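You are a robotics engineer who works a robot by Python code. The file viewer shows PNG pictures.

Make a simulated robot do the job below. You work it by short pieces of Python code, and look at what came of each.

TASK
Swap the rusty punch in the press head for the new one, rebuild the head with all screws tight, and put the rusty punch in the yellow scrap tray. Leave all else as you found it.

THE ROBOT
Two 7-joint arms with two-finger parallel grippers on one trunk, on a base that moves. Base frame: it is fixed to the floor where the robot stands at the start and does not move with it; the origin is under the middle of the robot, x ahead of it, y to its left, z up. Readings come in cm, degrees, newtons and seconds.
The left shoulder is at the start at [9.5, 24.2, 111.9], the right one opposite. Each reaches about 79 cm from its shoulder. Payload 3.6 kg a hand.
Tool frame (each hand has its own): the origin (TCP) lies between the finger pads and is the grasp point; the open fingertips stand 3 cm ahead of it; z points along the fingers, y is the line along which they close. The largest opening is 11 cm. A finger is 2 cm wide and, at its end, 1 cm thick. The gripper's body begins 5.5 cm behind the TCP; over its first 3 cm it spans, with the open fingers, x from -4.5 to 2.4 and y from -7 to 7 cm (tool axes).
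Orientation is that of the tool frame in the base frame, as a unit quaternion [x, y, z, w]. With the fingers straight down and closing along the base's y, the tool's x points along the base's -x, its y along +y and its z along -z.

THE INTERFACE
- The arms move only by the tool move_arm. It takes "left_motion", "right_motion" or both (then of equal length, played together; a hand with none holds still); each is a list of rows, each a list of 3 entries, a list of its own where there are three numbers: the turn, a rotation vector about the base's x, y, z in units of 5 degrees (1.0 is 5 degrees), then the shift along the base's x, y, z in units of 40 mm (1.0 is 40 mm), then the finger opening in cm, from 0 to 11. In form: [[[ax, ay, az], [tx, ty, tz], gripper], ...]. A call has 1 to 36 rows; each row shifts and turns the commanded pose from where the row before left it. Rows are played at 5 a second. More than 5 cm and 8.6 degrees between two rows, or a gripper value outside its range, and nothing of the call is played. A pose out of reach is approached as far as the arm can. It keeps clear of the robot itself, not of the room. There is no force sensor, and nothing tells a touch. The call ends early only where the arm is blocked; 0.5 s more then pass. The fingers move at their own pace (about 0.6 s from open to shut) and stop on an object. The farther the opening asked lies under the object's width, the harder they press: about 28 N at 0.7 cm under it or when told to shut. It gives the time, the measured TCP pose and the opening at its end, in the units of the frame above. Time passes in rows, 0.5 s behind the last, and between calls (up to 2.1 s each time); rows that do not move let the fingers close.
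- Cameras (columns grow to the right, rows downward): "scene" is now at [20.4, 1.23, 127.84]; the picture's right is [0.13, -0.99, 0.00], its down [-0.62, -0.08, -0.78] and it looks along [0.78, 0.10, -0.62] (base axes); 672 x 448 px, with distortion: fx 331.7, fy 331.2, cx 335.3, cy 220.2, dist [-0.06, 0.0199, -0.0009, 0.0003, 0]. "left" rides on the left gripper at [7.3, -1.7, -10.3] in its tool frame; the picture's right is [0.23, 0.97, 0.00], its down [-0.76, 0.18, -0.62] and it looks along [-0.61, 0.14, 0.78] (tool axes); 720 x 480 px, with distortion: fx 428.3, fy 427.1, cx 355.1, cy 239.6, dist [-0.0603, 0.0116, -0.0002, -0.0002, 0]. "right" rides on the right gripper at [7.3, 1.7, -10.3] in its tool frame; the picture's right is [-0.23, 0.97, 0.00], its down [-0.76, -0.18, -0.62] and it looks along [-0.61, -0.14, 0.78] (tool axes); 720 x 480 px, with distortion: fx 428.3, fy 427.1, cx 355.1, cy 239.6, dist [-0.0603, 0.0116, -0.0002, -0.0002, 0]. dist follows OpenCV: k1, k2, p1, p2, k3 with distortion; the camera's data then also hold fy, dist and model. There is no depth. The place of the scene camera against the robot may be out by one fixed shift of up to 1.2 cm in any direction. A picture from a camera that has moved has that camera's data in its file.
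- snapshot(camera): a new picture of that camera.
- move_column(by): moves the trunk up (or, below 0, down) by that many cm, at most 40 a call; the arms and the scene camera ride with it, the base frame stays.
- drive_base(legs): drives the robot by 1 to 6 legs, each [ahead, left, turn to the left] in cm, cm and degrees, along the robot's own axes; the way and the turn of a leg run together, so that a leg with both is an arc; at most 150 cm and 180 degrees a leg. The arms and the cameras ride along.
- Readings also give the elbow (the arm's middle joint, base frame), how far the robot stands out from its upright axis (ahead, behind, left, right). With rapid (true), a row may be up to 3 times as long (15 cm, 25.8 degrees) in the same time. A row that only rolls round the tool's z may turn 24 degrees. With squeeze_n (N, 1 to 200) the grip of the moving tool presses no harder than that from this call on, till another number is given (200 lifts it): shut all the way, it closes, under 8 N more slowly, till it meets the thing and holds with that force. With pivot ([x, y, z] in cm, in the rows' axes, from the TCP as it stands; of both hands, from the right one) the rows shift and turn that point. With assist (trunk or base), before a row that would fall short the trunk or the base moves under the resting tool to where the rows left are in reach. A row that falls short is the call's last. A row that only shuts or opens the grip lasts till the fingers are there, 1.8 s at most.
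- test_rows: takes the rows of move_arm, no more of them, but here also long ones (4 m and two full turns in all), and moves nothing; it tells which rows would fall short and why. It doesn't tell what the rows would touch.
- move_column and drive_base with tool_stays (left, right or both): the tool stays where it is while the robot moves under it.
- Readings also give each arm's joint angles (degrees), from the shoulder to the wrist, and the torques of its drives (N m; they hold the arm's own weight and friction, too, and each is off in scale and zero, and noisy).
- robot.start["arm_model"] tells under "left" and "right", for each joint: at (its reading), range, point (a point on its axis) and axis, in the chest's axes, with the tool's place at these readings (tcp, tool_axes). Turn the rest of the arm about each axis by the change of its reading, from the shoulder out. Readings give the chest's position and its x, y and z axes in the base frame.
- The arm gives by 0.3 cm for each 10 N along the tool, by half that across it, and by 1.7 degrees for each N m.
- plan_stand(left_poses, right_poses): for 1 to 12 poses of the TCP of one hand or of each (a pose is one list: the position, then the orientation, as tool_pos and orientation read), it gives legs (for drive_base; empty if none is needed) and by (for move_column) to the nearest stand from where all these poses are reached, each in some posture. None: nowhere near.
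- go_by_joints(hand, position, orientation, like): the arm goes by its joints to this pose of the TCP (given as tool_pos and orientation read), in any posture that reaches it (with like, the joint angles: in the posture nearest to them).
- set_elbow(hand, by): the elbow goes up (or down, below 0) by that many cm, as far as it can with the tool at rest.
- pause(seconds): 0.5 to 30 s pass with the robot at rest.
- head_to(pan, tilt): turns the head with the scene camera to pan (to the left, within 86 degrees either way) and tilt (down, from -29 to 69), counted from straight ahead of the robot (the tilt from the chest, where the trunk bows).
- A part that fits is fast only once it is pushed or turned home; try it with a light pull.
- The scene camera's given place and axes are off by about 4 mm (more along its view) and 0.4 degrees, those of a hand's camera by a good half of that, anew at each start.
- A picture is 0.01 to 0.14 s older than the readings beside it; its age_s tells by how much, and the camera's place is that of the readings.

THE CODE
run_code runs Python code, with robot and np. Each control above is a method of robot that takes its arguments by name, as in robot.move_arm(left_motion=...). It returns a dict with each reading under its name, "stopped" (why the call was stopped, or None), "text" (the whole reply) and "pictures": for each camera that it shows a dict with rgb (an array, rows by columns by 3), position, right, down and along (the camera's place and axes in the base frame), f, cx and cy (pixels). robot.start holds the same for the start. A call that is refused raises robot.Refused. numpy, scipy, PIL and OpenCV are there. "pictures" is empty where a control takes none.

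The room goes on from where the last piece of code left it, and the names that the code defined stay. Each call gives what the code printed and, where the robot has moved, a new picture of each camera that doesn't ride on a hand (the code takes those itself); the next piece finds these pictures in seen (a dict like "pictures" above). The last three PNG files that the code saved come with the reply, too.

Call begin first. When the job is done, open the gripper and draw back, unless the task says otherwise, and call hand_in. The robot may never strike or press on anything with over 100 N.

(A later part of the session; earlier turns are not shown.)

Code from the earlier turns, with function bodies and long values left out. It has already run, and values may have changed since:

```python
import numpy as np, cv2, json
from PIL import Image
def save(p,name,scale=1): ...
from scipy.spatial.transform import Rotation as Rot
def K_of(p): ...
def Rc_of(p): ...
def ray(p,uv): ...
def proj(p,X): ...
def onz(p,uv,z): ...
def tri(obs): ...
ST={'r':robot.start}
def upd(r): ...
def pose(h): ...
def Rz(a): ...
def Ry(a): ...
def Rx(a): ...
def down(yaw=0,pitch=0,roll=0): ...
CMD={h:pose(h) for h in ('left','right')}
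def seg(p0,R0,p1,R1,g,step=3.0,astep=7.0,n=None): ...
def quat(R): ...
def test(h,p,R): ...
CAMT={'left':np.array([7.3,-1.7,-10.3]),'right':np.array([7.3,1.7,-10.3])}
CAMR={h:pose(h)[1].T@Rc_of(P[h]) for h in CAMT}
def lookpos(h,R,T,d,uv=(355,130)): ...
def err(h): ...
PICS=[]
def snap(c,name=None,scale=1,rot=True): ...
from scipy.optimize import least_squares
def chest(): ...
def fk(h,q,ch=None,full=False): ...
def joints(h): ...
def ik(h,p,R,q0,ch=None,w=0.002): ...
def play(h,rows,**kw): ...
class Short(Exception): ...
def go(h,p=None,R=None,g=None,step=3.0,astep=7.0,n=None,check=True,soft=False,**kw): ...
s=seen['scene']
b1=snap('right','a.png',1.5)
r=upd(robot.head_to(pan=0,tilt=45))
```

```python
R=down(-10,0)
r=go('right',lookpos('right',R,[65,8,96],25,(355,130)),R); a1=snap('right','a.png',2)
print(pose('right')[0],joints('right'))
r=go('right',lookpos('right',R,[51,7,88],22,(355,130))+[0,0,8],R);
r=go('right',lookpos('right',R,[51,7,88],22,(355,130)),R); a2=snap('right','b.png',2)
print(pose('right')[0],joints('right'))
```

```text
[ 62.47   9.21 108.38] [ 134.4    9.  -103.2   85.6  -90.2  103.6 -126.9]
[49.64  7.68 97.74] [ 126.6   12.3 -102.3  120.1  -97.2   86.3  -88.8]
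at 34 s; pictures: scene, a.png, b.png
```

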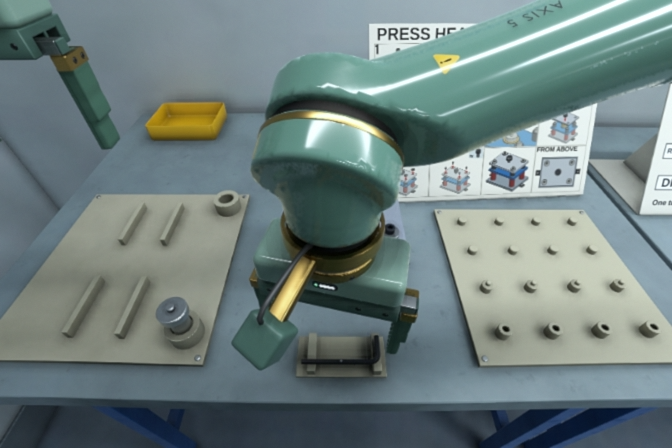

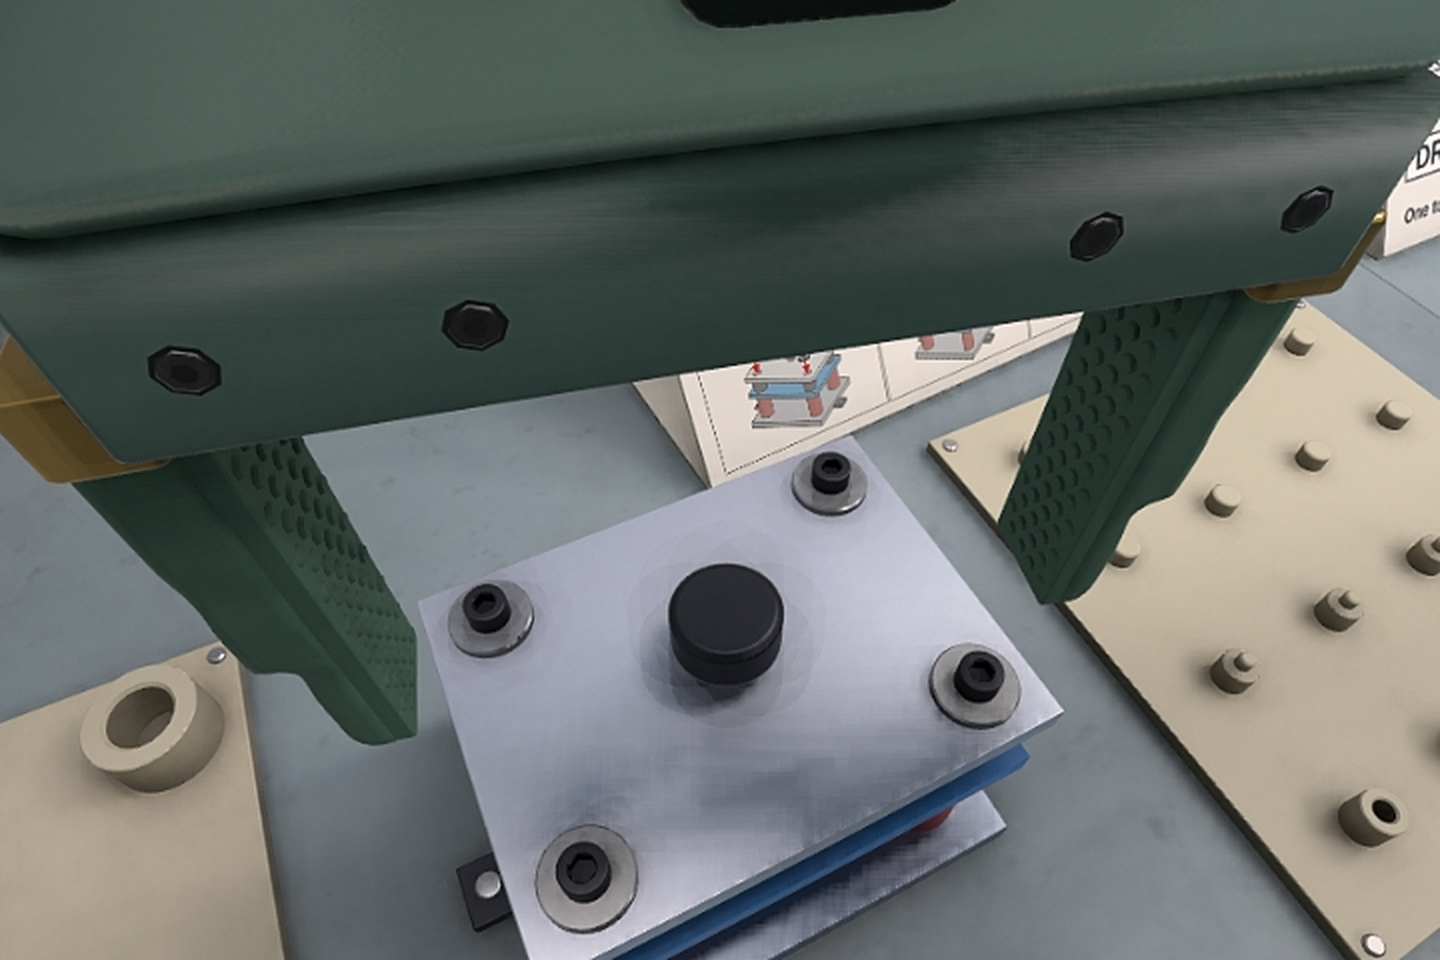

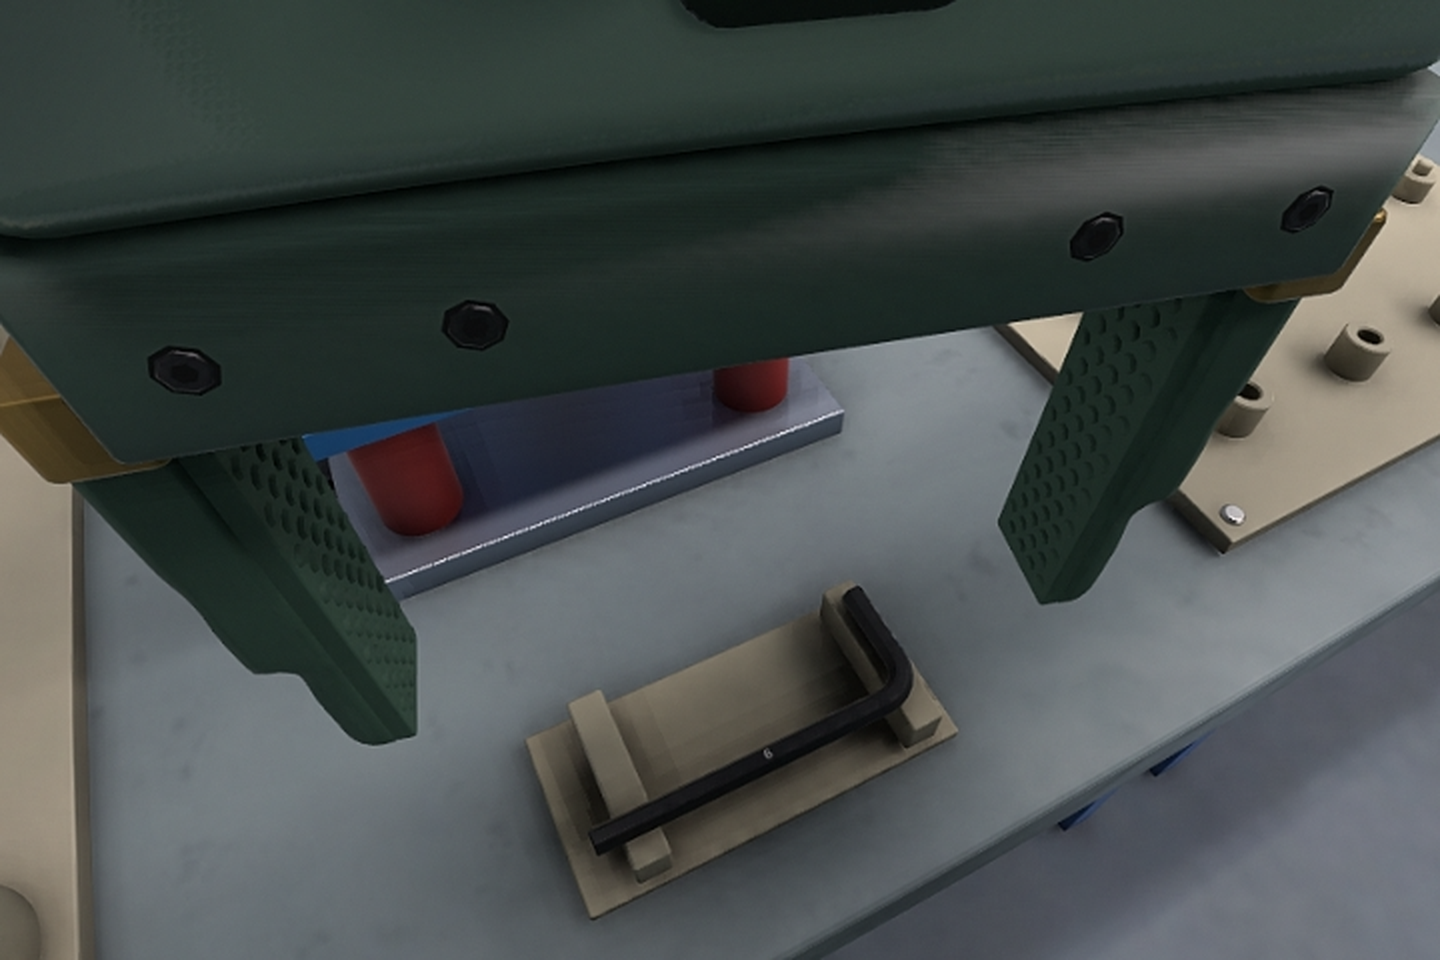

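```python
for p in PICS:
    if p['cam']=='right':
        tp,tR=p['tool']; cp,cR=p['cmd']
        print(p['id'],tR.T@(p['position']-tp),Rot.from_matrix(tR.T@Rc_of(p)@CAMR['right'].T).as_rotvec(degrees=True),'| cmd',cR.T@(p['position']-cp),Rot.from_matrix(cR.T@Rc_of(p)@CAMR['right'].T).as_rotvec(degrees=True))
print(ST['r']['text'])
for i in range(3):
    r=upd(robot.pause(seconds=0.5)); p=snap('right'); print(r['right_tool_pos'],r['right_orientation'],p['position'],p['along'],r['right_joint torques'])
```

```text
0 [  7.347   1.747 -10.468] [ 0.076 -0.054 -0.094] | cmd [  7.351   1.853 -10.47 ] [0.337 0.157 0.01 ]
1 [  7.334   1.815 -10.431] [ 0.102  0.043 -0.286] | cmd [  7.312   1.882 -10.369] [ 0.309  0.086 -0.053]
2 [  7.409   1.785 -10.423] [-0.07   0.007 -0.062] | cmd [  6.947   4.053 -10.174] [ 0.234 -0.29  -0.009]
3 [  7.339   2.022 -10.403] [ 0.06   0.074 -0.119] | cmd [-1.152 -1.527 -4.689] [  1.208 -31.67    2.61 ]
4 [  7.301   1.752 -10.429] [-0.076  0.006  0.001] | cmd [  5.706 -10.843  -5.859] [  1.273 -31.698   3.279]
5 [  7.396   1.741 -10.275] [ 0.149 -0.167 -0.047] | cmd [  7.348   1.596 -10.26 ] [-0.078 -0.236 -0.014]
6 [  7.281   1.745 -10.355] [-0.019 -0.004 -0.153] | cmd [  7.319   1.816 -10.232] [-0.134  0.006 -0.169]
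7 [  7.347   1.739 -10.155] [ 0.003  0.014 -0.112] | cmd [  7.361   1.724 -10.119] [-0.235 -0.081 -0.356]
clock: 33.9
left_tool_pos: [59.08, 35.56, 112.86]
left_orientation: [-0.035, 0.999, 0.0, 0.0]
left_width: 11.01
left_joint angles: [135.0, 52.7, -96.0, 103.5, 163.1, -132.5, 101.6]
left_joint torques: [10.42, -2.78, 7.84, -0.55, -0.02, 0.04, -0.03]
left_elbow: [38.62, 54.42, 123.31]
right_tool_pos: [49.64, 7.68, 97.74]
right_orientation: [0.085, 0.996, 0.002, 0.001]
right_width: 11.01
right_joint angles: [126.6, 12.3, -102.3, 120.1, -97.2, 86.3, -88.8]
right_joint torques: [12.67, 2.22, 6.38, -2.03, 0.08, 0.0, 0.03]
right_elbow: [54.68, -19.84, 124.48]
right joints allow a turn about the tool's z of: [300.0, -80.0]
trunk travel left (down, up): [-23.6, 52.7]
robot x, y, heading: [15.01, 5.43, 4.1]
stands out: [51.7, 30.8, 54.1, 34.7]
chest position: [22.37, 5.98, 112.42]
chest axes: [[0.9754, 0.067, -0.2101], [-0.0686, 0.9976, -0.0001], [0.2096, 0.0145, 0.9777]]
head pan, tilt: [0.0, 45.1]
[49.63, 7.68, 97.79] [0.085, 0.996, 0.002, 0.001] [ 42.67  10.6  107.93] [ 0.576 -0.24  -0.782] [12.68, 2.32, 6.17, -2.23, 0.06, -0.01, 0.02]
[49.66, 7.65, 97.69] [0.086, 0.996, 0.002, 0.001] [ 42.68  10.6  107.94] [ 0.576 -0.24  -0.782] [12.29, 1.83, 6.12, -2.19, 0.03, -0.02, 0.03]
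[49.66, 7.65, 97.68] [0.086, 0.996, 0.002, 0.001] [ 42.68  10.6  107.94] [ 0.576 -0.24  -0.782] [12.24, 1.69, 6.14, -2.17, 0.03, -0.02, 0.03]
at 35 s; pictures: scene
```

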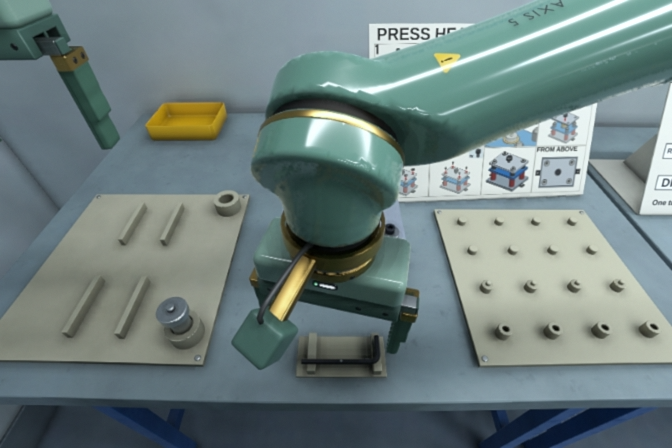

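```python
def U(x,y,sc=2): return (719-((x+.5)/sc-.5),479-((y+.5)/sc-.5))   # pixel in the turned, enlarged view -> raw pixel
s=seen['scene']; s0=robot.start['pictures']['scene']
print(tri([(a1,U(726,608)),(s0,(327.5,181))]))
go('right',[50,7,109],step=4)
CAL=[]
for yaw,d in [(10,24),(-35,24),(-80,24),(-125,24),(-170,24),(-215,24)]:
    R=down(yaw,0); p=lookpos('right',R,[64,8,96],d,(355,130))
    go('right',p,R,astep=8.4); upd(robot.pause(seconds=0.5)); CAL.append(snap('right')); print(yaw,p,joints('right'))
def sheet(ps,name,cols=3,sc=1):
    ims=[p['rgb'][::-1,::-1] if isinstance(p,dict) else p for p in ps]
    while len(ims)%cols: ims.append(np.zeros_like(ims[0]))
    im=np.vstack([np.hstack(ims[i:i+cols]) for i in range(0,len(ims),cols)])
    im=Image.fromarray(im); im.resize((int(im.width*sc),int(im.height*sc)),Image.LANCZOS).save(name)
sheet(CAL,'a.png',2)
```

```text
(array([65.708,  8.105, 99.523]), [0.202, 0.202])
10 [ 61.672   8.162 107.595] [ 133.7   11.4 -103.    90.2  -90.8  101.7 -143.9]
-35 [ 62.469   9.761 107.595] [ 133.     7.8 -103.2   85.   -90.9  103.1 -101.3]
-80 [ 64.162  10.328 107.595] [ 132.3    5.8 -104.1   79.9  -91.6  104.1  -59.7]
-125 [ 65.761   9.531 107.595] [ 131.9    5.9 -105.8   76.8  -91.1  104.3  -18.2]
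-170 [ 66.328   7.838 107.595] [ 131.8    8.5 -106.    78.1  -91.6  104.6   25.2]
-215 [ 65.531   6.239 107.595] [ 134.5   11.9 -106.9   83.3  -89.7  103.    72. ]
at 49 s; pictures: scene, a.png
```

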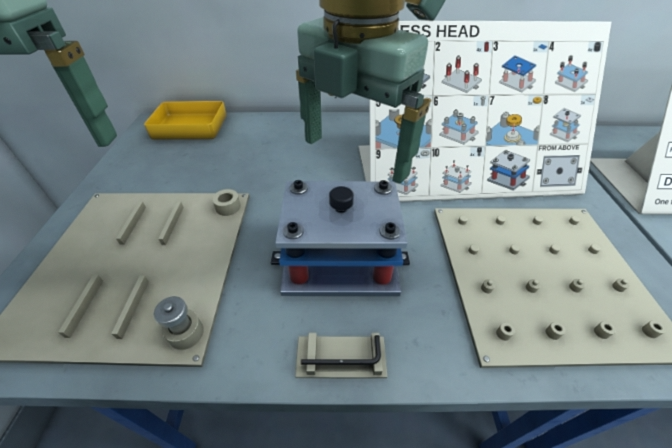

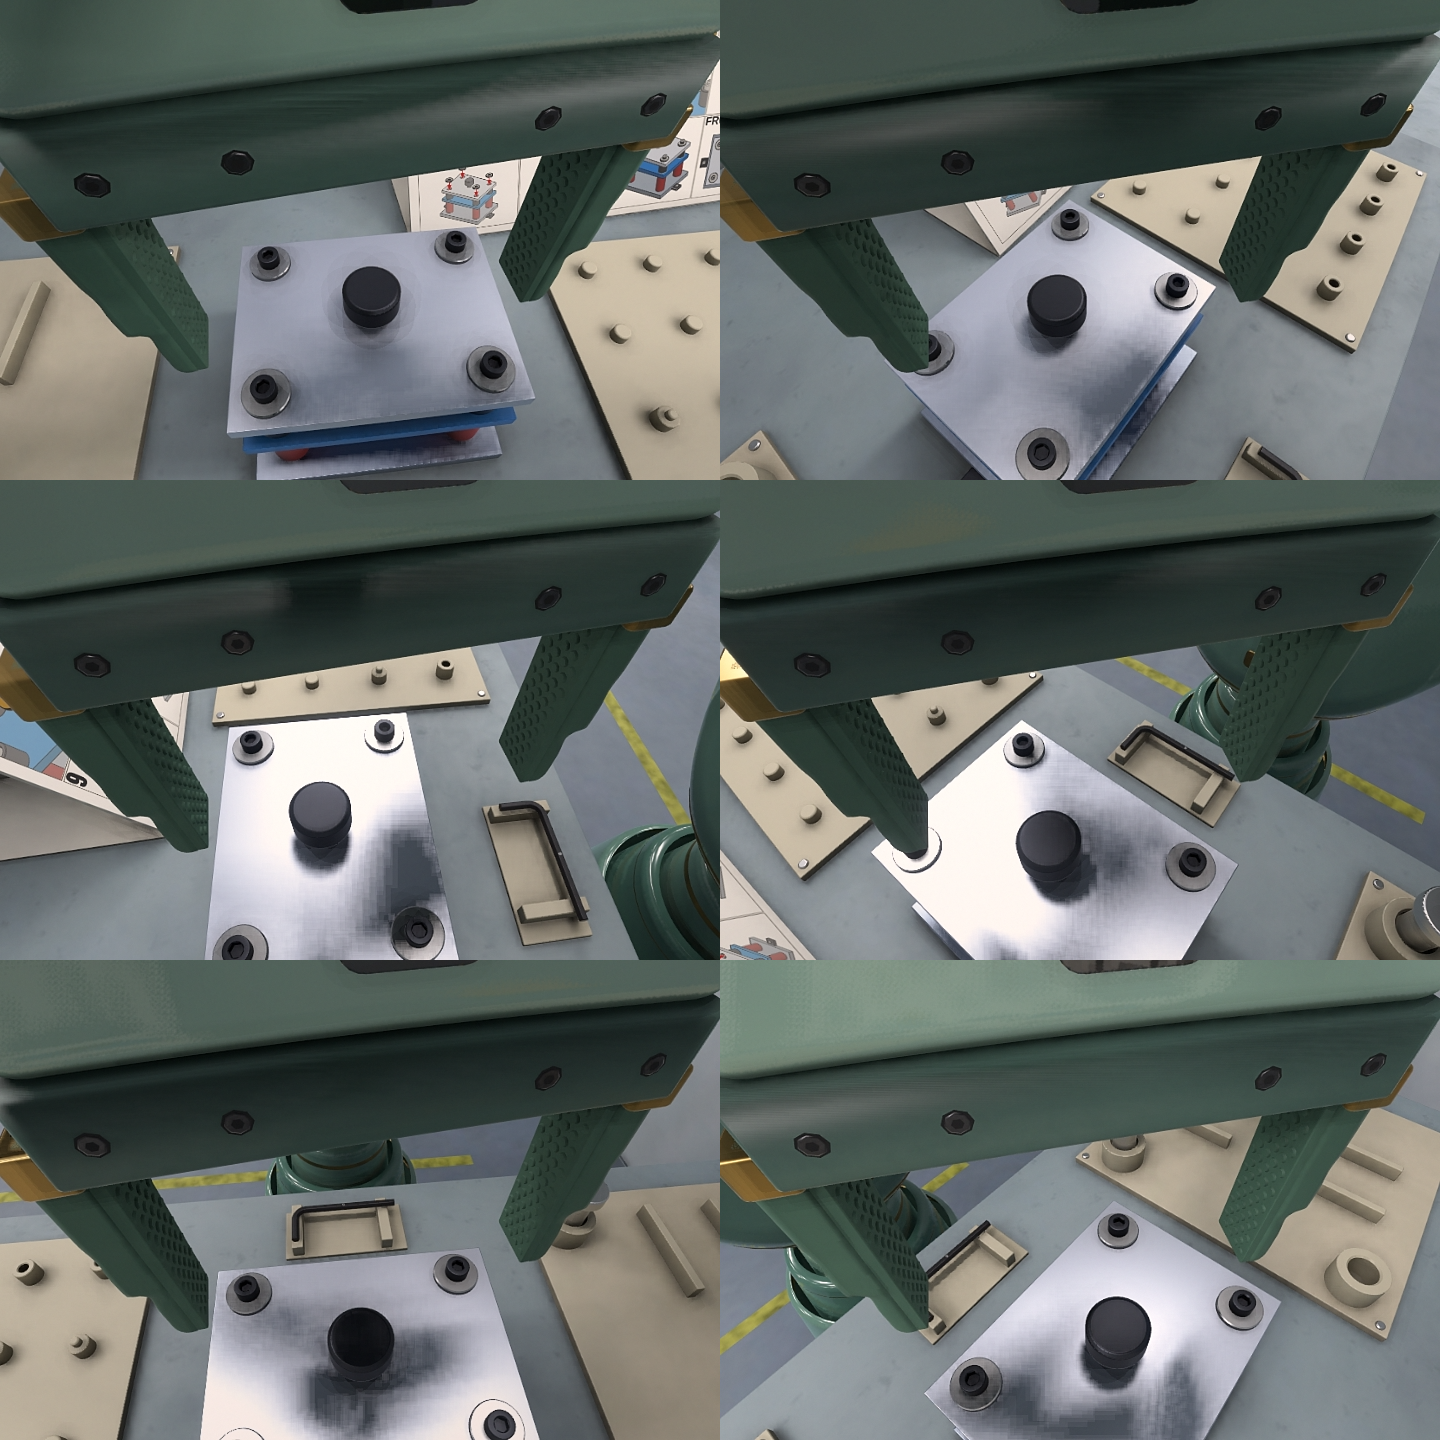

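```python
from scipy.ndimage import map_coordinates, gaussian_filter
def V(i,x,y): return (CAL[i],U(x-720*(i%2),y-480*(i//2),1))
init={}
for n,o in dict(cFL=[V(0,243,247),V(5,1281,1299)],cFR=[V(0,478,228),V(1,1075,201),V(2,229,727),V(3,872,851)],cNR=[V(0,535,399),V(1,1216,290),V(2,407,712),V(3,1021,720),V(4,218,1271),V(5,924,1393)],cNL=[V(0,228,432),V(3,1237,866),V(4,478,1246),V(5,1113,1202)],
   FL=[V(0,267,256),V(4,499,1424)],FR=[V(0,456,241),V(2,251,741),V(1,1070,217)],NR=[V(0,493,361),V(4,247,1287),V(2,385,729)],NL=[V(0,262,390),V(4,457,1267)],knob=[V(0,371,291),V(4,360,1335),V(2,320,808)]).items():
    init[n],e=tri(o); print(n,init[n],e)
# gripper mask for open hand (raw pixel coords)
def gmask(h):
    poly=np.array([(0,0),(720,0),(720,110),(690,130),(660,155),(592,258),(572,268),(548,305),(518,308),(493,262),(535,165),(158,225),(214,312),(214,373),(178,378),(148,343),(120,342),(30,245),(0,235)])
    m=np.zeros((480,720),np.uint8); cv2.fillPoly(m,[poly.astype(np.int32)],1); m=m[::-1,::-1]
    if h=='left': m=m[:,::-1]; m=np.roll(m,-9,axis=1)
    return cv2.dilate(np.ascontiguousarray(m),np.ones((5,5),np.uint8))>0
GM={h:gmask(h) for h in ('left','right')}
COR={'right':np.zeros(6),'left':np.zeros(6),'scene':np.zeros(6)}
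def cam(p,c=None):
    c=COR[p['cam']] if c is None else c
    R=Rc_of(p); return np.array(p['position'])+R@c[:3],R@Rot.from_rotvec(c[3:],degrees=True).as_matrix()
def pj(p,X,c=None,CR=None):
    C,R=CR or cam(p,c); Y=(np.atleast_2d(X)-C)@R; x=Y[:,0]/Y[:,2];y=Y[:,1]/Y[:,2];r2=x*x+y*y;k1,k2,p1,p2,k3=p['dist']
    f=1+k1*r2+k2*r2*r2
    return np.c_[p['f']*(x*f+2*p1*x*y+p2*(r2+2*x*x))+p['cx'],p['fy']*(y*f+p1*(r2+2*y*y)+2*p2*x*y)+p['cy']]
def ray(p,uv):
    n=cv2.undistortPoints(np.array([[uv]],float),K_of(p),np.array(p['dist'],float))[0,0]
    C,R=cam(p) if 'cam' in p else (np.array(p['position'],float),Rc_of(p))
    d=R@np.array([n[0],n[1],1.]); return C,d/np.linalg.norm(d)
def circ(c,r,a): return np.c_[c[0]+r*np.cos(a),c[1]+r*np.sin(a),np.full(len(a),c[2])]
def cyl_sil(C,c,r,h,n=14,bottom=True):
    # outline points and tangents of an upright cylinder (top centre c) seen from C
    v=np.array(c[:2])-C[:2];D=np.linalg.norm(v);a0=np.arctan2(v[1],v[0]);b=np.pi/2+np.arcsin(min(r/D,1))
    a=a0+np.linspace(-b,b,n)*.92; X=[circ(c,r,a)];T=[np.c_[-np.sin(a),np.cos(a),0*a]]
    if bottom:
        a=a0+np.pi+np.linspace(-1,1,n-4)*(np.pi-b)*.92; X.append(circ([c[0],c[1],c[2]-h],r,a));T.append(np.c_[-np.sin(a),np.cos(a),0*a])
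    return np.vstack(X),np.vstack(T)
def line(A,B,n=10,m=.06):
    A=np.array(A,float);B=np.array(B,float);t=np.linspace(m,1-m,n)[:,None];d=(B-A)/np.linalg.norm(B-A);return A+t*(B-A),np.tile(d,(n,1))
def gray(p):
    if 'g' not in p: p['g']=gaussian_filter(np.sqrt(p['rgb'].astype(float)/255),(0.6,0.6,0)); p['gl']=gaussian_filter(p['rgb'].astype(float)/255,(0.6,0.6,0))
    return p['gl']
def find_edges(p,uv,nrm,w,mask=None,sign=None,thr=0.012):
    g=gray(p);t=np.arange(-w,w+.01,.25);S=uv[:,None,:]+t[None,:,None]*nrm[:,None,:]
    I=np.stack([map_coordinates(g[...,k],[S[...,1],S[...,0]],order=1,mode='nearest') for k in range(3)],-1)
    dI=(I[:,4:]-I[:,:-4]);tt=t[2:-2];G=np.linalg.norm(dI,axis=-1)/1.732
    if sign is not None: G=G*((dI.sum(-1)*np.asarray(sign).reshape(-1,1))>=0)
    k=np.argmax(G*np.exp(-(tt/(1.5*w))**2),1);ok=(k>0)&(k<len(tt)-1)&(G.max(1)>thr)
    off=np.zeros(len(uv))
    for i in np.where(ok)[0]:
        lo,hi=max(k[i]-3,0),min(k[i]+4,len(tt));ww=np.clip(G[i,lo:hi]-.6*G[i,k[i]],0,None);off[i]=(ww*tt[lo:hi]).sum()/max(ww.sum(),1e-9)
    H,W=g.shape[:2];ok&=(uv[:,0]>w)&(uv[:,0]<W-1-w)&(uv[:,1]>w)&(uv[:,1]<H-1-w)
    if mask is not None: ok&=~mask[np.clip(uv[:,1].round().astype(int),0,H-1),np.clip(uv[:,0].round().astype(int),0,W-1)]
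    return uv+off[:,None]*nrm,ok
def fit(model,x0,pics,ws=(6,4,3,2.5),camx=None,prior=None,masks=None,thr=0.012):
    # model(x,C,p)-> X,T,sign ; camx(x,p)-> correction
    x=np.array(x0,float)
    for w in ws:
        obs=[]
        for j,p in enumerate(pics):
            CR=cam(p,camx(x,p) if camx else None);X,T,sg=model(x,CR[0],p);uv=pj(p,X,CR=CR);t=pj(p,X+.01*T,CR=CR)-uv;t/=np.linalg.norm(t,axis=1)[:,None]+1e-12
            nr=np.c_[-t[:,1],t[:,0]]   # outward for counter-clockwise outlines seen from above
            e,ok=find_edges(p,uv,nr,w,masks[j] if masks else GM.get(p['cam']),sg,thr);obs.append((e,nr,ok))
        def res(x):
            o=[]
            for p,(e,nr,ok) in zip(pics,obs):
                CR=cam(p,camx(x,p) if camx else None);o.append((((pj(p,model(x,CR[0],p)[0],CR=CR)-e)*nr).sum(1))[ok])
            if prior: o.append(prior(x))
            return np.concatenate(o)
        s=least_squares(res,x,loss='cauchy',f_scale=max(.35,w/8));x=s.x
    J=s.jac;sd=np.sqrt(np.diag(np.linalg.pinv(J.T@J)))*.4
    return x,dict(med=np.median(np.abs(s.fun)),n=len(s.fun),sd=sd,obs=obs)
def cat(parts):
    return np.vstack([a[0][0] for a in parts]),np.vstack([a[0][1] for a in parts]),np.concatenate([np.full(len(a[0][0]),a[1]) for a in parts])
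SN=['NL','NR','FR','FL']
def headmodel(x,C,p):
    parts=[];cs=x[0:8].reshape(4,2);zp=x[8];ss=x[9:17].reshape(4,2);zs,rs,hs=x[17:20];k=x[20:23];rk=x[23]
    for i in range(4):
        A=np.r_[cs[i],zp];B=np.r_[cs[(i+1)%4],zp];d=B-A;out=np.array([d[1],-d[0],0])
        X,T=line(A,B,12); parts.append(((X,T),0))
        parts.append((cyl_sil(C,np.r_[ss[i],zs],rs,hs),1))
    parts.append((cyl_sil(C,k,rk,0,bottom=False),1))
    return cat(parts)
x0=np.r_[np.concatenate([init['c'+n][:2] for n in SN]),np.mean([init['c'+n][2] for n in SN]),np.concatenate([init[n][:2] for n in SN]),np.mean([init[n][2] for n in SN]),.65,.8,init['knob'],1.5,np.zeros(6)]
x,info=fit(headmodel,x0,CAL+[a1],camx=lambda x,p:x[-6:],prior=lambda x:np.r_[x[-6:-3]/.25,x[-3:]/.25]*.4)
print(x,info['med'],info['n']);print(info['sd'])
def overlay(p,X,box=None,sc=4,c=None,col=(255,0,0),X2=None):
    uv=pj(p,X,c); 
    if box is None: box=(uv[:,0].min()-15,uv[:,1].min()-15,uv[:,0].max()+15,uv[:,1].max()+15)
    H,W=p['rgb'].shape[:2];x0,y0,x1,y1=int(max(box[0],0)),int(max(box[1],0)),int(min(box[2],W)),int(min(box[3],H))
    im=cv2.resize(np.ascontiguousarray(p['rgb'][y0:y1,x0:x1]),None,fx=sc,fy=sc,interpolation=cv2.INTER_CUBIC)
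    for u in uv: cv2.circle(im,(int(round((u[0]-x0+.5)*sc-.5)),int(round((u[1]-y0+.5)*sc-.5))),1,col,-1)
    if X2 is not None:
        for u in X2: cv2.circle(im,(int(round((u[0]-x0+.5)*sc-.5)),int(round((u[1]-y0+.5)*sc-.5))),1,(0,255,0),-1)
    return np.ascontiguousarray(im[::-1,::-1]) if p['cam']!='scene' else im
p=CAL[0];Image.fromarray(overlay(p,headmodel(x,cam(p,x[-6:])[0],p)[0],c=x[-6:],X2=info['obs'][0][0][info['obs'][0][2]])).save('a.png')
```

```text
cFL [71.907 16.011 95.563] [0.168, 0.168]
cFR [72.587 -0.048 95.27 ] [0.15, 0.282, 0.136, 0.092]
cNR [60.813 -0.454 95.356] [0.139, 0.186, 0.188, 0.026, 0.077, 0.12]
cNL [60.15  15.353 95.51 ] [0.126, 0.022, 0.162, 0.112]
FL [70.275 14.031 96.464] [0.059, 0.059]
FR [70.739  2.07  96.505] [0.015, 0.023, 0.031]
NR [62.575  1.739 96.621] [0.11, 0.142, 0.16]
NL [61.899 13.611 96.329] [0.083, 0.083]
knob [66.299  7.825 98.203] [0.061, 0.105, 0.052]
[ 61.154  16.96   58.829  -0.667  72.045  -2.366  74.333  15.284 101.965  62.817  14.549  61.091   1.239  70.388   0.063  72.136  13.343 103.248
   0.717   0.854  66.603   7.297 104.851   1.777   2.21    4.93   -7.838  -0.14   -6.667   8.115] 0.2660656198873842 874
[0.095 0.058 0.094 0.081 0.125 0.098 0.09  0.118 0.748 0.067 0.039 0.072 0.055 0.096 0.077 0.066 0.092 0.746 0.006 0.021 0.019 0.026 0.749 0.014
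 0.116 0.48  0.623 0.069 0.375 0.459]
at 49 s; pictures: a.png
```

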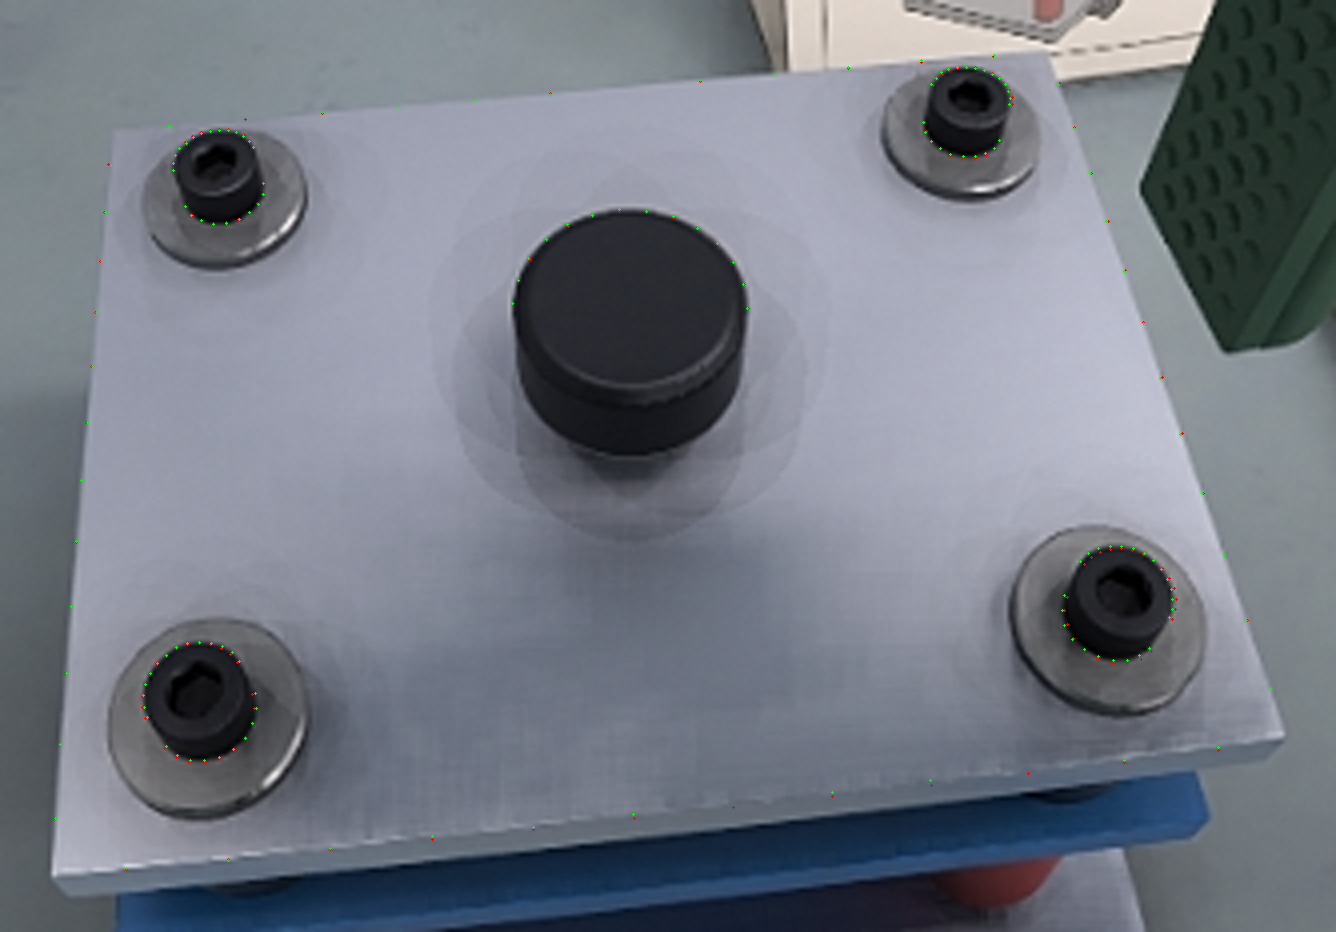

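```python
go('right',[62,6,111],down(-100,0),astep=8.4)
for yaw,pt,rl,d,uv in [(-90,-20,0,26,(355,130)),(-60,25,0,27,(355,130)),(0,0,0,32,(355,60)),(5,-20,0,27,(355,140)),(5,0,20,27,(330,130)),(5,0,-22,27,(380,130)),(10,30,0,29,(355,130))]:
    R=down(yaw,pt,rl); p=lookpos('right',R,[66,8,96],d,uv); print(yaw,p)
    low=min((p+R@np.array([0,s*6.5,3]))[2] for s in (1,-1))
    if low<101.5: p=p+[0,0,101.5-low]
    try:
        go('right',p,R,astep=8.4); upd(robot.pause(seconds=0.5)); CAL.append(snap('right')); print(joints('right'))
    except Short as e: print('skip',str(e)[:200])
sheet(CAL[6:],'a.png',3,.66)
```

```text
-90 [ 66.753   6.287 109.658]
[127.5  23.5 -96.1  88.2 -86.9  91.  -48.8]
-60 [ 62.137  16.384 107.527]
[ 140.8  -17.5 -114.1   65.2  -95.8  115.7  -83.2]
0 [ 64.843   8.305 116.497]
[ 143.1    5.3 -106.8   69.6  -86.7  115.7 -154.8]
5 [ 66.981   9.061 110.596]
skip right hand would fall short: row 3 (row 3: joint 7 at its end (1 is at the shoulder); short by 1.7 cm and 6.0 degrees; another posture of the arm reaches the last pose; with assist the robot looks for
5 [ 63.155   5.038 110.226]
[ 129.9   27.5  -96.    96.4  -83.9   90.3 -139.7]
5 [ 61.807  12.412 109.492]
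[ 142.7  -13.4 -116.8   65.5  -91.3  123.9 -159.8]
10 [ 54.234   6.977 107.864]
[ 145.4   16.  -100.5  126.1 -110.3   88.1 -102.3]
at 64 s; pictures: scene, a.png
```

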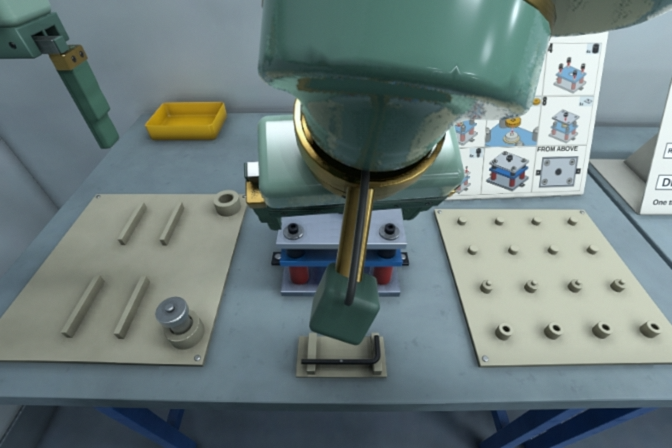

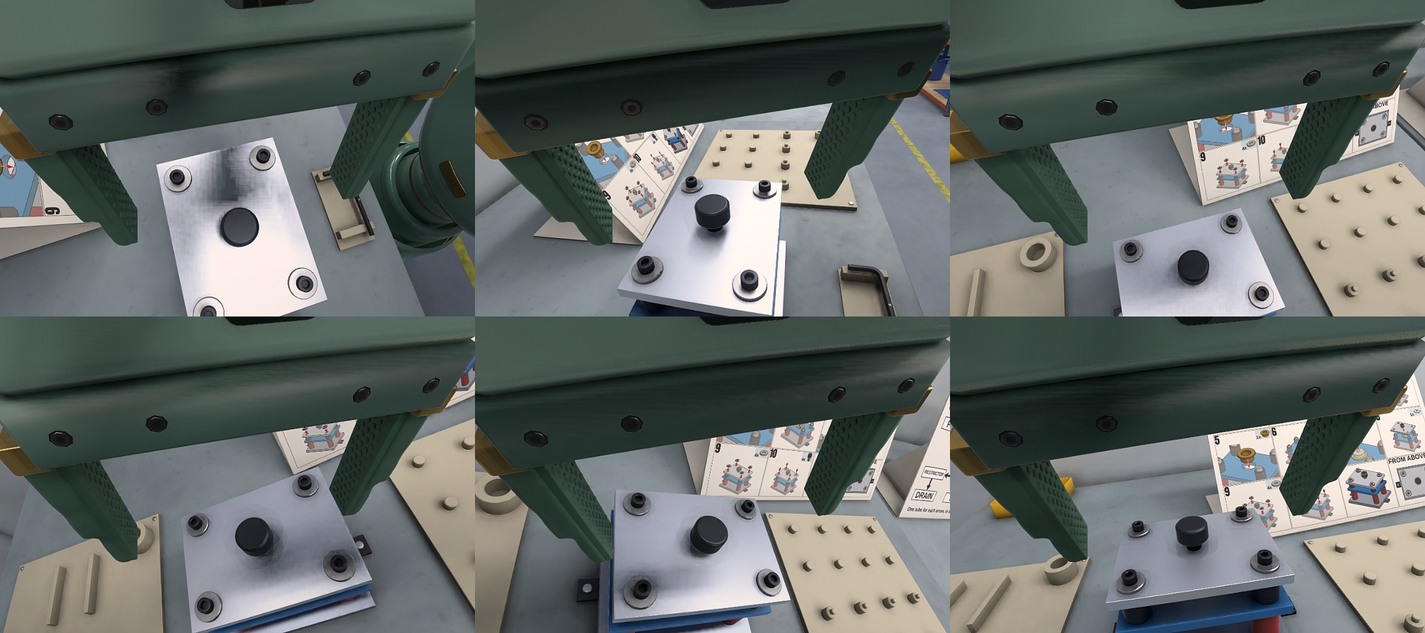

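```python
def pri(v,n=25): return np.tile(np.asarray(v)/np.sqrt(n),n)
x,info=fit(headmodel,x0,CAL+[a1],ws=(6,5,4,3,2.5),camx=lambda x,p:x[-6:],prior=lambda x:pri(np.r_[x[-6:-3]/.25,x[-3:]/.25]*.4))
print(x,info['med'],info['n']);print(info['sd'])
xh=x.copy()
# per-picture residual shift
for p,(e,nr,ok) in zip(CAL+[a1],info['obs']):
    CR=cam(p,x[-6:]);r_=((pj(p,headmodel(x,CR[0],p)[0],CR=CR)-e)*nr).sum(1)[ok]
    s_=least_squares(lambda d:r_-nr[ok]@d,[0,0],loss='cauchy',f_scale=.4)
    print(p['id'],ok.sum(),np.median(abs(r_)).round(2),s_.x)
```

```text
[60.073 15.435 60.92  -0.484 72.753  0.143 71.95  16.041 95.682 61.927 13.561 62.57   1.589 70.923  2.026 70.299 13.98  96.849  0.642  0.758 66.439
  7.782 98.349  1.571  0.31   0.092 -0.27  -0.032 -0.488 -0.083] 0.3673551011909866 1854
[0.014 0.013 0.015 0.015 0.021 0.017 0.017 0.015 0.009 0.009 0.008 0.01  0.009 0.012 0.012 0.011 0.011 0.009 0.003 0.012 0.007 0.008 0.018 0.007
 0.024 0.014 0.028 0.035 0.065 0.054]
11 157 0.56 [-0.913  0.492]
12 108 1.24 [0.329 1.666]
13 127 0.33 [ 0.318 -0.227]
14 87 0.26 [-0.463 -0.226]
15 103 0.92 [0.774 1.065]
16 116 0.61 [0.409 0.621]
17 133 0.25 [-0.043 -0.166]
18 151 0.42 [ 0.992 -0.158]
19 120 0.2 [-0.243  0.061]
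20 151 0.22 [ 0.021 -0.141]
21 147 0.96 [0.915 1.118]
22 153 0.25 [-0.307  0.011]
6 151 0.73 [ 0.238 -0.98 ]
at 64 s; pictures: none, as the robot has not moved
```

```python
def alt(p,key):
    q=dict(p);tp,tR=p[key];q['position']=tp+tR@CAMT['right'];M=tR@CAMR['right'];q['right'],q['down'],q['along']=M.T;return q
for key in ('tool','cmd'):
    pics=[alt(p,key) for p in CAL+[a1]]
    x,info=fit(headmodel,xh,pics,ws=(5,4,3,2.5),camx=lambda x,p:x[-6:],prior=lambda x:pri(np.r_[x[-6:-3]/.25,x[-3:]/.25]*.4))
    print(key,x,info['med'],info['n'])
    o=[]
    for p,(e,nr,ok) in zip(pics,info['obs']):
        CR=cam(p,x[-6:]);r_=((pj(p,headmodel(x,CR[0],p)[0],CR=CR)-e)*nr).sum(1)[ok]
        o.append(least_squares(lambda d:r_-nr[ok]@d,[0,0],loss='cauchy',f_scale=.4).x)
    print(np.array(o).T)
for p in CAL:
    tp,tR=p['tool']; cp,cR=p['cmd']
    print(p['id'],p['position']-(tp+tR@CAMT['right']),Rot.from_matrix(Rc_of(p)@CAMR['right'].T@tR.T).as_rotvec(degrees=True),'| cmd',tp-cp,Rot.from_matrix(tR@cR.T).as_rotvec(degrees=True))
```

```text
tool [59.896 15.529 60.862 -0.787 73.107 -0.075 72.083 16.238 95.778 61.821 13.611 62.558  1.337 71.16   1.855 70.416 14.129 96.97   0.658  0.769 66.479
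  7.729 98.465  1.626  0.05   0.218 -1.014 -0.263  0.24  -0.419] 0.33230254024328315 1882
[[ 0.492 -0.004 -0.29   0.472  0.069 -0.761 -0.725  0.309 -0.023 -0.149 -1.782  0.668  0.501]
 [ 0.217 -0.487  1.075  0.339 -0.066 -0.195  1.097 -0.287  0.001 -0.244 -0.871  0.432 -0.004]]
cmd [60.11  15.165 60.861 -0.571 72.699 -0.012 71.886 15.819 96.003 61.936 13.386 62.514  1.47  70.885  1.857 70.256 13.795 97.109  0.638  0.746 66.395
  7.65  98.609  1.569  0.357  0.111 -0.322 -0.372 -0.597 -0.064] 0.3954626801217201 1676
[[ 1.219 -0.287  0.886  0.601 -0.421 -0.357  1.778  0.975  0.008 -0.195 -0.999 -0.297  0.656]
 [-0.342 -0.001  1.169 -0.017  1.024  0.14   0.146 -0.034  0.124 -0.299 -1.483  0.055 -2.059]]
11 [ 0.133  0.086 -0.214] [ 0.079 -0.029  0.128] | cmd [-0.102  0.068  0.065] [ 0.248 -0.208  0.212]
12 [-0.099  0.118 -0.035] [0.059 0.022 0.139] | cmd [ 0.041  0.049 -0.025] [-0.219  0.069  0.196]
13 [-0.071  0.035  0.047] [-0.086 -0.049  0.147] | cmd [ 0.028  0.052 -0.085] [-0.221 -0.263  0.139]
14 [-0.036 -0.053 -0.088] [ 0.008 -0.049  0.082] | cmd [-0.001  0.119 -0.035] [-0.256 -0.004 -0.076]
15 [ 0.104  0.158 -0.005] [-0.069  0.001  0.22 ] | cmd [0.002 0.142 0.045] [-0.03   0.343  0.098]
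16 [ 0.108 -0.026  0.156] [ 0.03  -0.103  0.013] | cmd [-0.021  0.151 -0.085] [0.069 0.219 0.087]
17 [-0.075 -0.103  0.021] [0.09  0.006 0.002] | cmd [ 0.177  0.063 -0.088] [-0.209 -0.197 -0.282]
18 [-0.048  0.227  0.103] [-0.083  0.151 -0.074] | cmd [ 0.353 -0.274  0.033] [ 2.37   0.483 -0.759]
19 [-0.043  0.035 -0.18 ] [0.081 0.039 0.254] | cmd [0.247 0.015 0.093] [ 0.     0.    -0.115]
20 [-0.055  0.053 -0.051] [-0.12  -0.113  0.093] | cmd [ 0.175  0.052 -0.056] [ 0.048  0.182 -0.081]
21 [-0.156  0.025 -0.067] [-0.121  0.039  0.012] | cmd [ 0.173  0.048 -0.032] [ 0.184  0.139 -0.121]
22 [-0.137  0.155  0.111] [-0.062  0.034  0.073] | cmd [ 0.246 -0.097 -0.174] [ 0.307  0.001 -0.057]
at 64 s; pictures: none, as the robot has not moved
```

```python
def avg(p,w=.5):
    h=p['cam'];q=dict(p);tp,tR=p['tool'];pos=tp+tR@CAMT[h];M=tR@CAMR[h];R0=Rc_of(p)
    M=Rot.from_rotvec(w*Rot.from_matrix(M@R0.T).as_rotvec()).as_matrix()@R0
    q['position']=(1-w)*np.array(p['position'])+w*pos;q['right'],q['down'],q['along']=M.T;q['raw']=p;return q
# nominal mounts
def nomR(sg):
    al=np.array([-7.3,-sg*1.7,0]);al=al/np.linalg.norm(al);t=np.arctan2(.623,.782);z=al*np.sin(t)+np.array([0,0,np.cos(t)]);x=np.array([-sg*1.7,7.3,0]);x=x/np.linalg.norm(x);return np.c_[x,np.cross(z,x),z]
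Ms=[p['tool'][1].T@Rc_of(p) for p in PICS if p['cam']=='right'];Ts=[p['tool'][1].T@(p['position']-p['tool'][0]) for p in PICS if p['cam']=='right']
Mm=Rot.from_matrix(Ms).mean().as_matrix();print(Mm,nomR(1),np.mean(Ts,0),np.std(Ts,0))
CAMR['right']=Mm;CAMT['right']=np.mean(Ts,0)
for w in (0.3,.5,.7):
    pics=[avg(p,w) for p in CAL+[a1]]
    x,info=fit(headmodel,xh,pics,ws=(5,4,3,2.5),camx=lambda x,p:x[-6:],prior=lambda x:pri(np.r_[x[-6:-3]/.15,x[-3:]/.15]*1.))
    print(w,x,info['med'],info['n'])
    if w==.5: xa=x.copy()
p=avg(CAL[3]);tp=p['position']-Rc_of(p)@CAMR['right'].T@CAMT['right'];tR=Rc_of(p)@CAMR['right'].T
pts=np.array([[a,b,z] for a in(-1,1) for b in(-5.5,5.5) for z in (3,2,1,0)]);X=tp+pts@tR.T
Image.fromarray(overlay(p,X,c=xa[-6:],X2=pj(p,X,np.zeros(6)),sc=4)).save('a.png')
```

```text
[[-0.228 -0.761 -0.607]
 [ 0.974 -0.178 -0.142]
 [ 0.    -0.623  0.782]] [[-0.227 -0.762 -0.607]
 [ 0.974 -0.177 -0.141]
 [ 0.    -0.623  0.782]] [  7.348   1.746 -10.311] [0.074 0.086 0.117]
0.3 [60.028 15.476 60.878 -0.585 72.861  0.075 72.024 16.105 95.706 61.897 13.583 62.554  1.514 70.985  1.969 70.349 14.028 96.89   0.646  0.767 66.45
  7.768 98.369  1.594  0.162  0.192 -0.496 -0.031 -0.186 -0.042] 0.2922950190181348 1901
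0.5 [59.99  15.494 60.877 -0.658 72.944  0.044 72.043 16.166 95.697 61.871 13.596 62.561  1.463 71.042  1.946 70.369 14.067 96.891  0.649  0.77  66.459
  7.767 98.372  1.603  0.1    0.214 -0.623 -0.068 -0.033 -0.14 ] 0.2449194619528052 1899
0.7 [59.976 15.499 60.864 -0.704 72.985  0.011 72.049 16.188 95.72  61.853 13.606 62.555  1.419 71.075  1.913 70.381 14.087 96.907  0.652  0.771 66.462
  7.753 98.4    1.61   0.068  0.245 -0.724 -0.079  0.034 -0.18 ] 0.28502004598124503 1903
at 64 s; pictures: a.png
```

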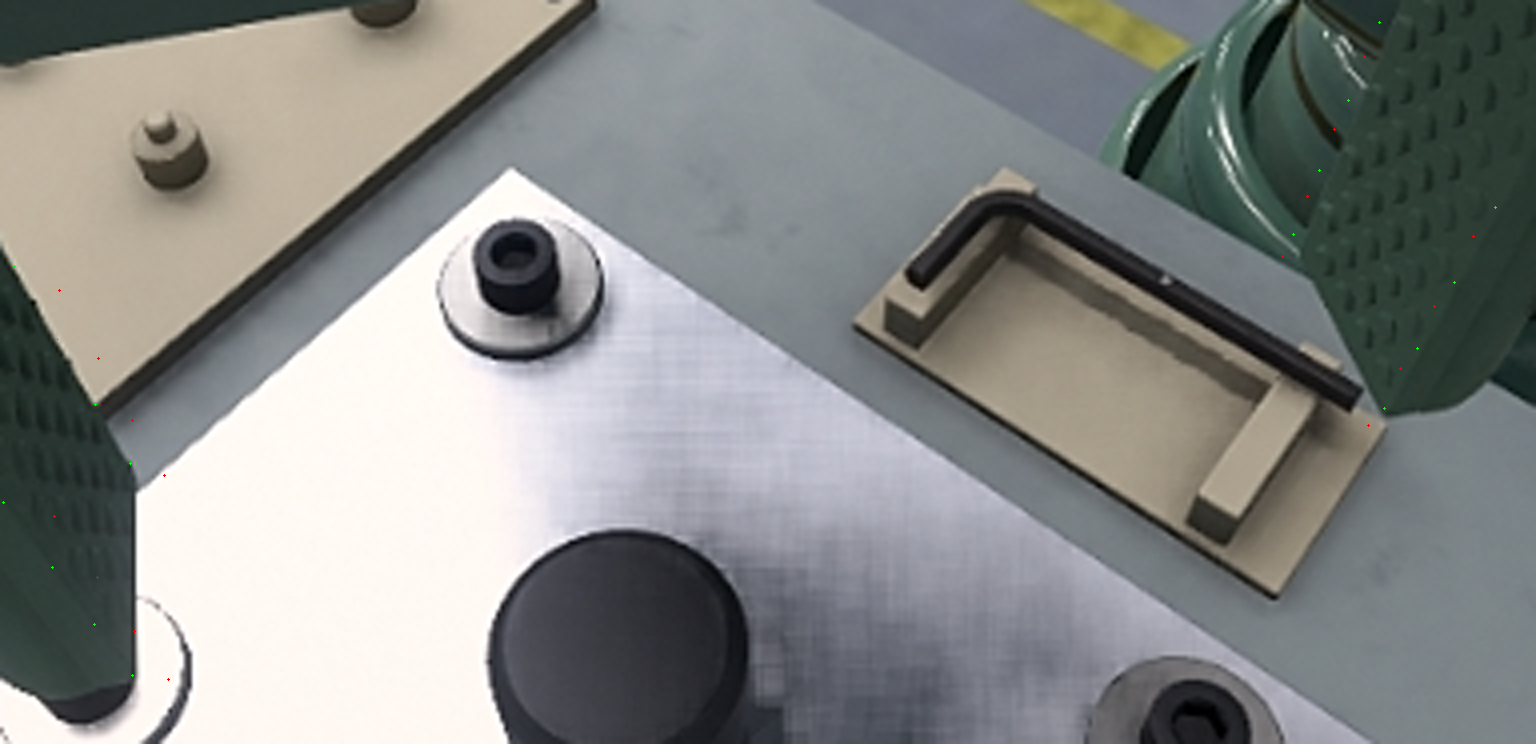

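```python
go('right',[56,-2,110],down(-20,0))
go('right',[57,-22,103],down(-20,0))
go('left',[60,40,103],down(10,0))
FP={'left':[],'right':[]}
for g in (11,8,5,2,0):
    for h in ('right','left'):
        go(h,g=g,n=4); p=snap(h); p['w']=ST['r'][h+'_width']; FP[h].append(p)
print([p['w'] for p in FP['right']],[p['w'] for p in FP['left']])
sheet([p['rgb'][::-1,::-1][200:400,150:570] for p in FP['right']]+[FP['right'][0]['rgb'][::-1,::-1][200:400,150:570]*0],'a.png',2,1.8)
sheet([p['rgb'][::-1,::-1][200:400,150:570] for p in FP['left']]+[FP['right'][0]['rgb'][::-1,::-1][200:400,150:570]*0],'b.png',2,1.8)
```

```text
[11.01, 7.99, 5.0, 2.0, 0.0] [11.02, 7.99, 5.0, 1.99, 0.0]
at 80 s; pictures: scene, a.png, b.png
```

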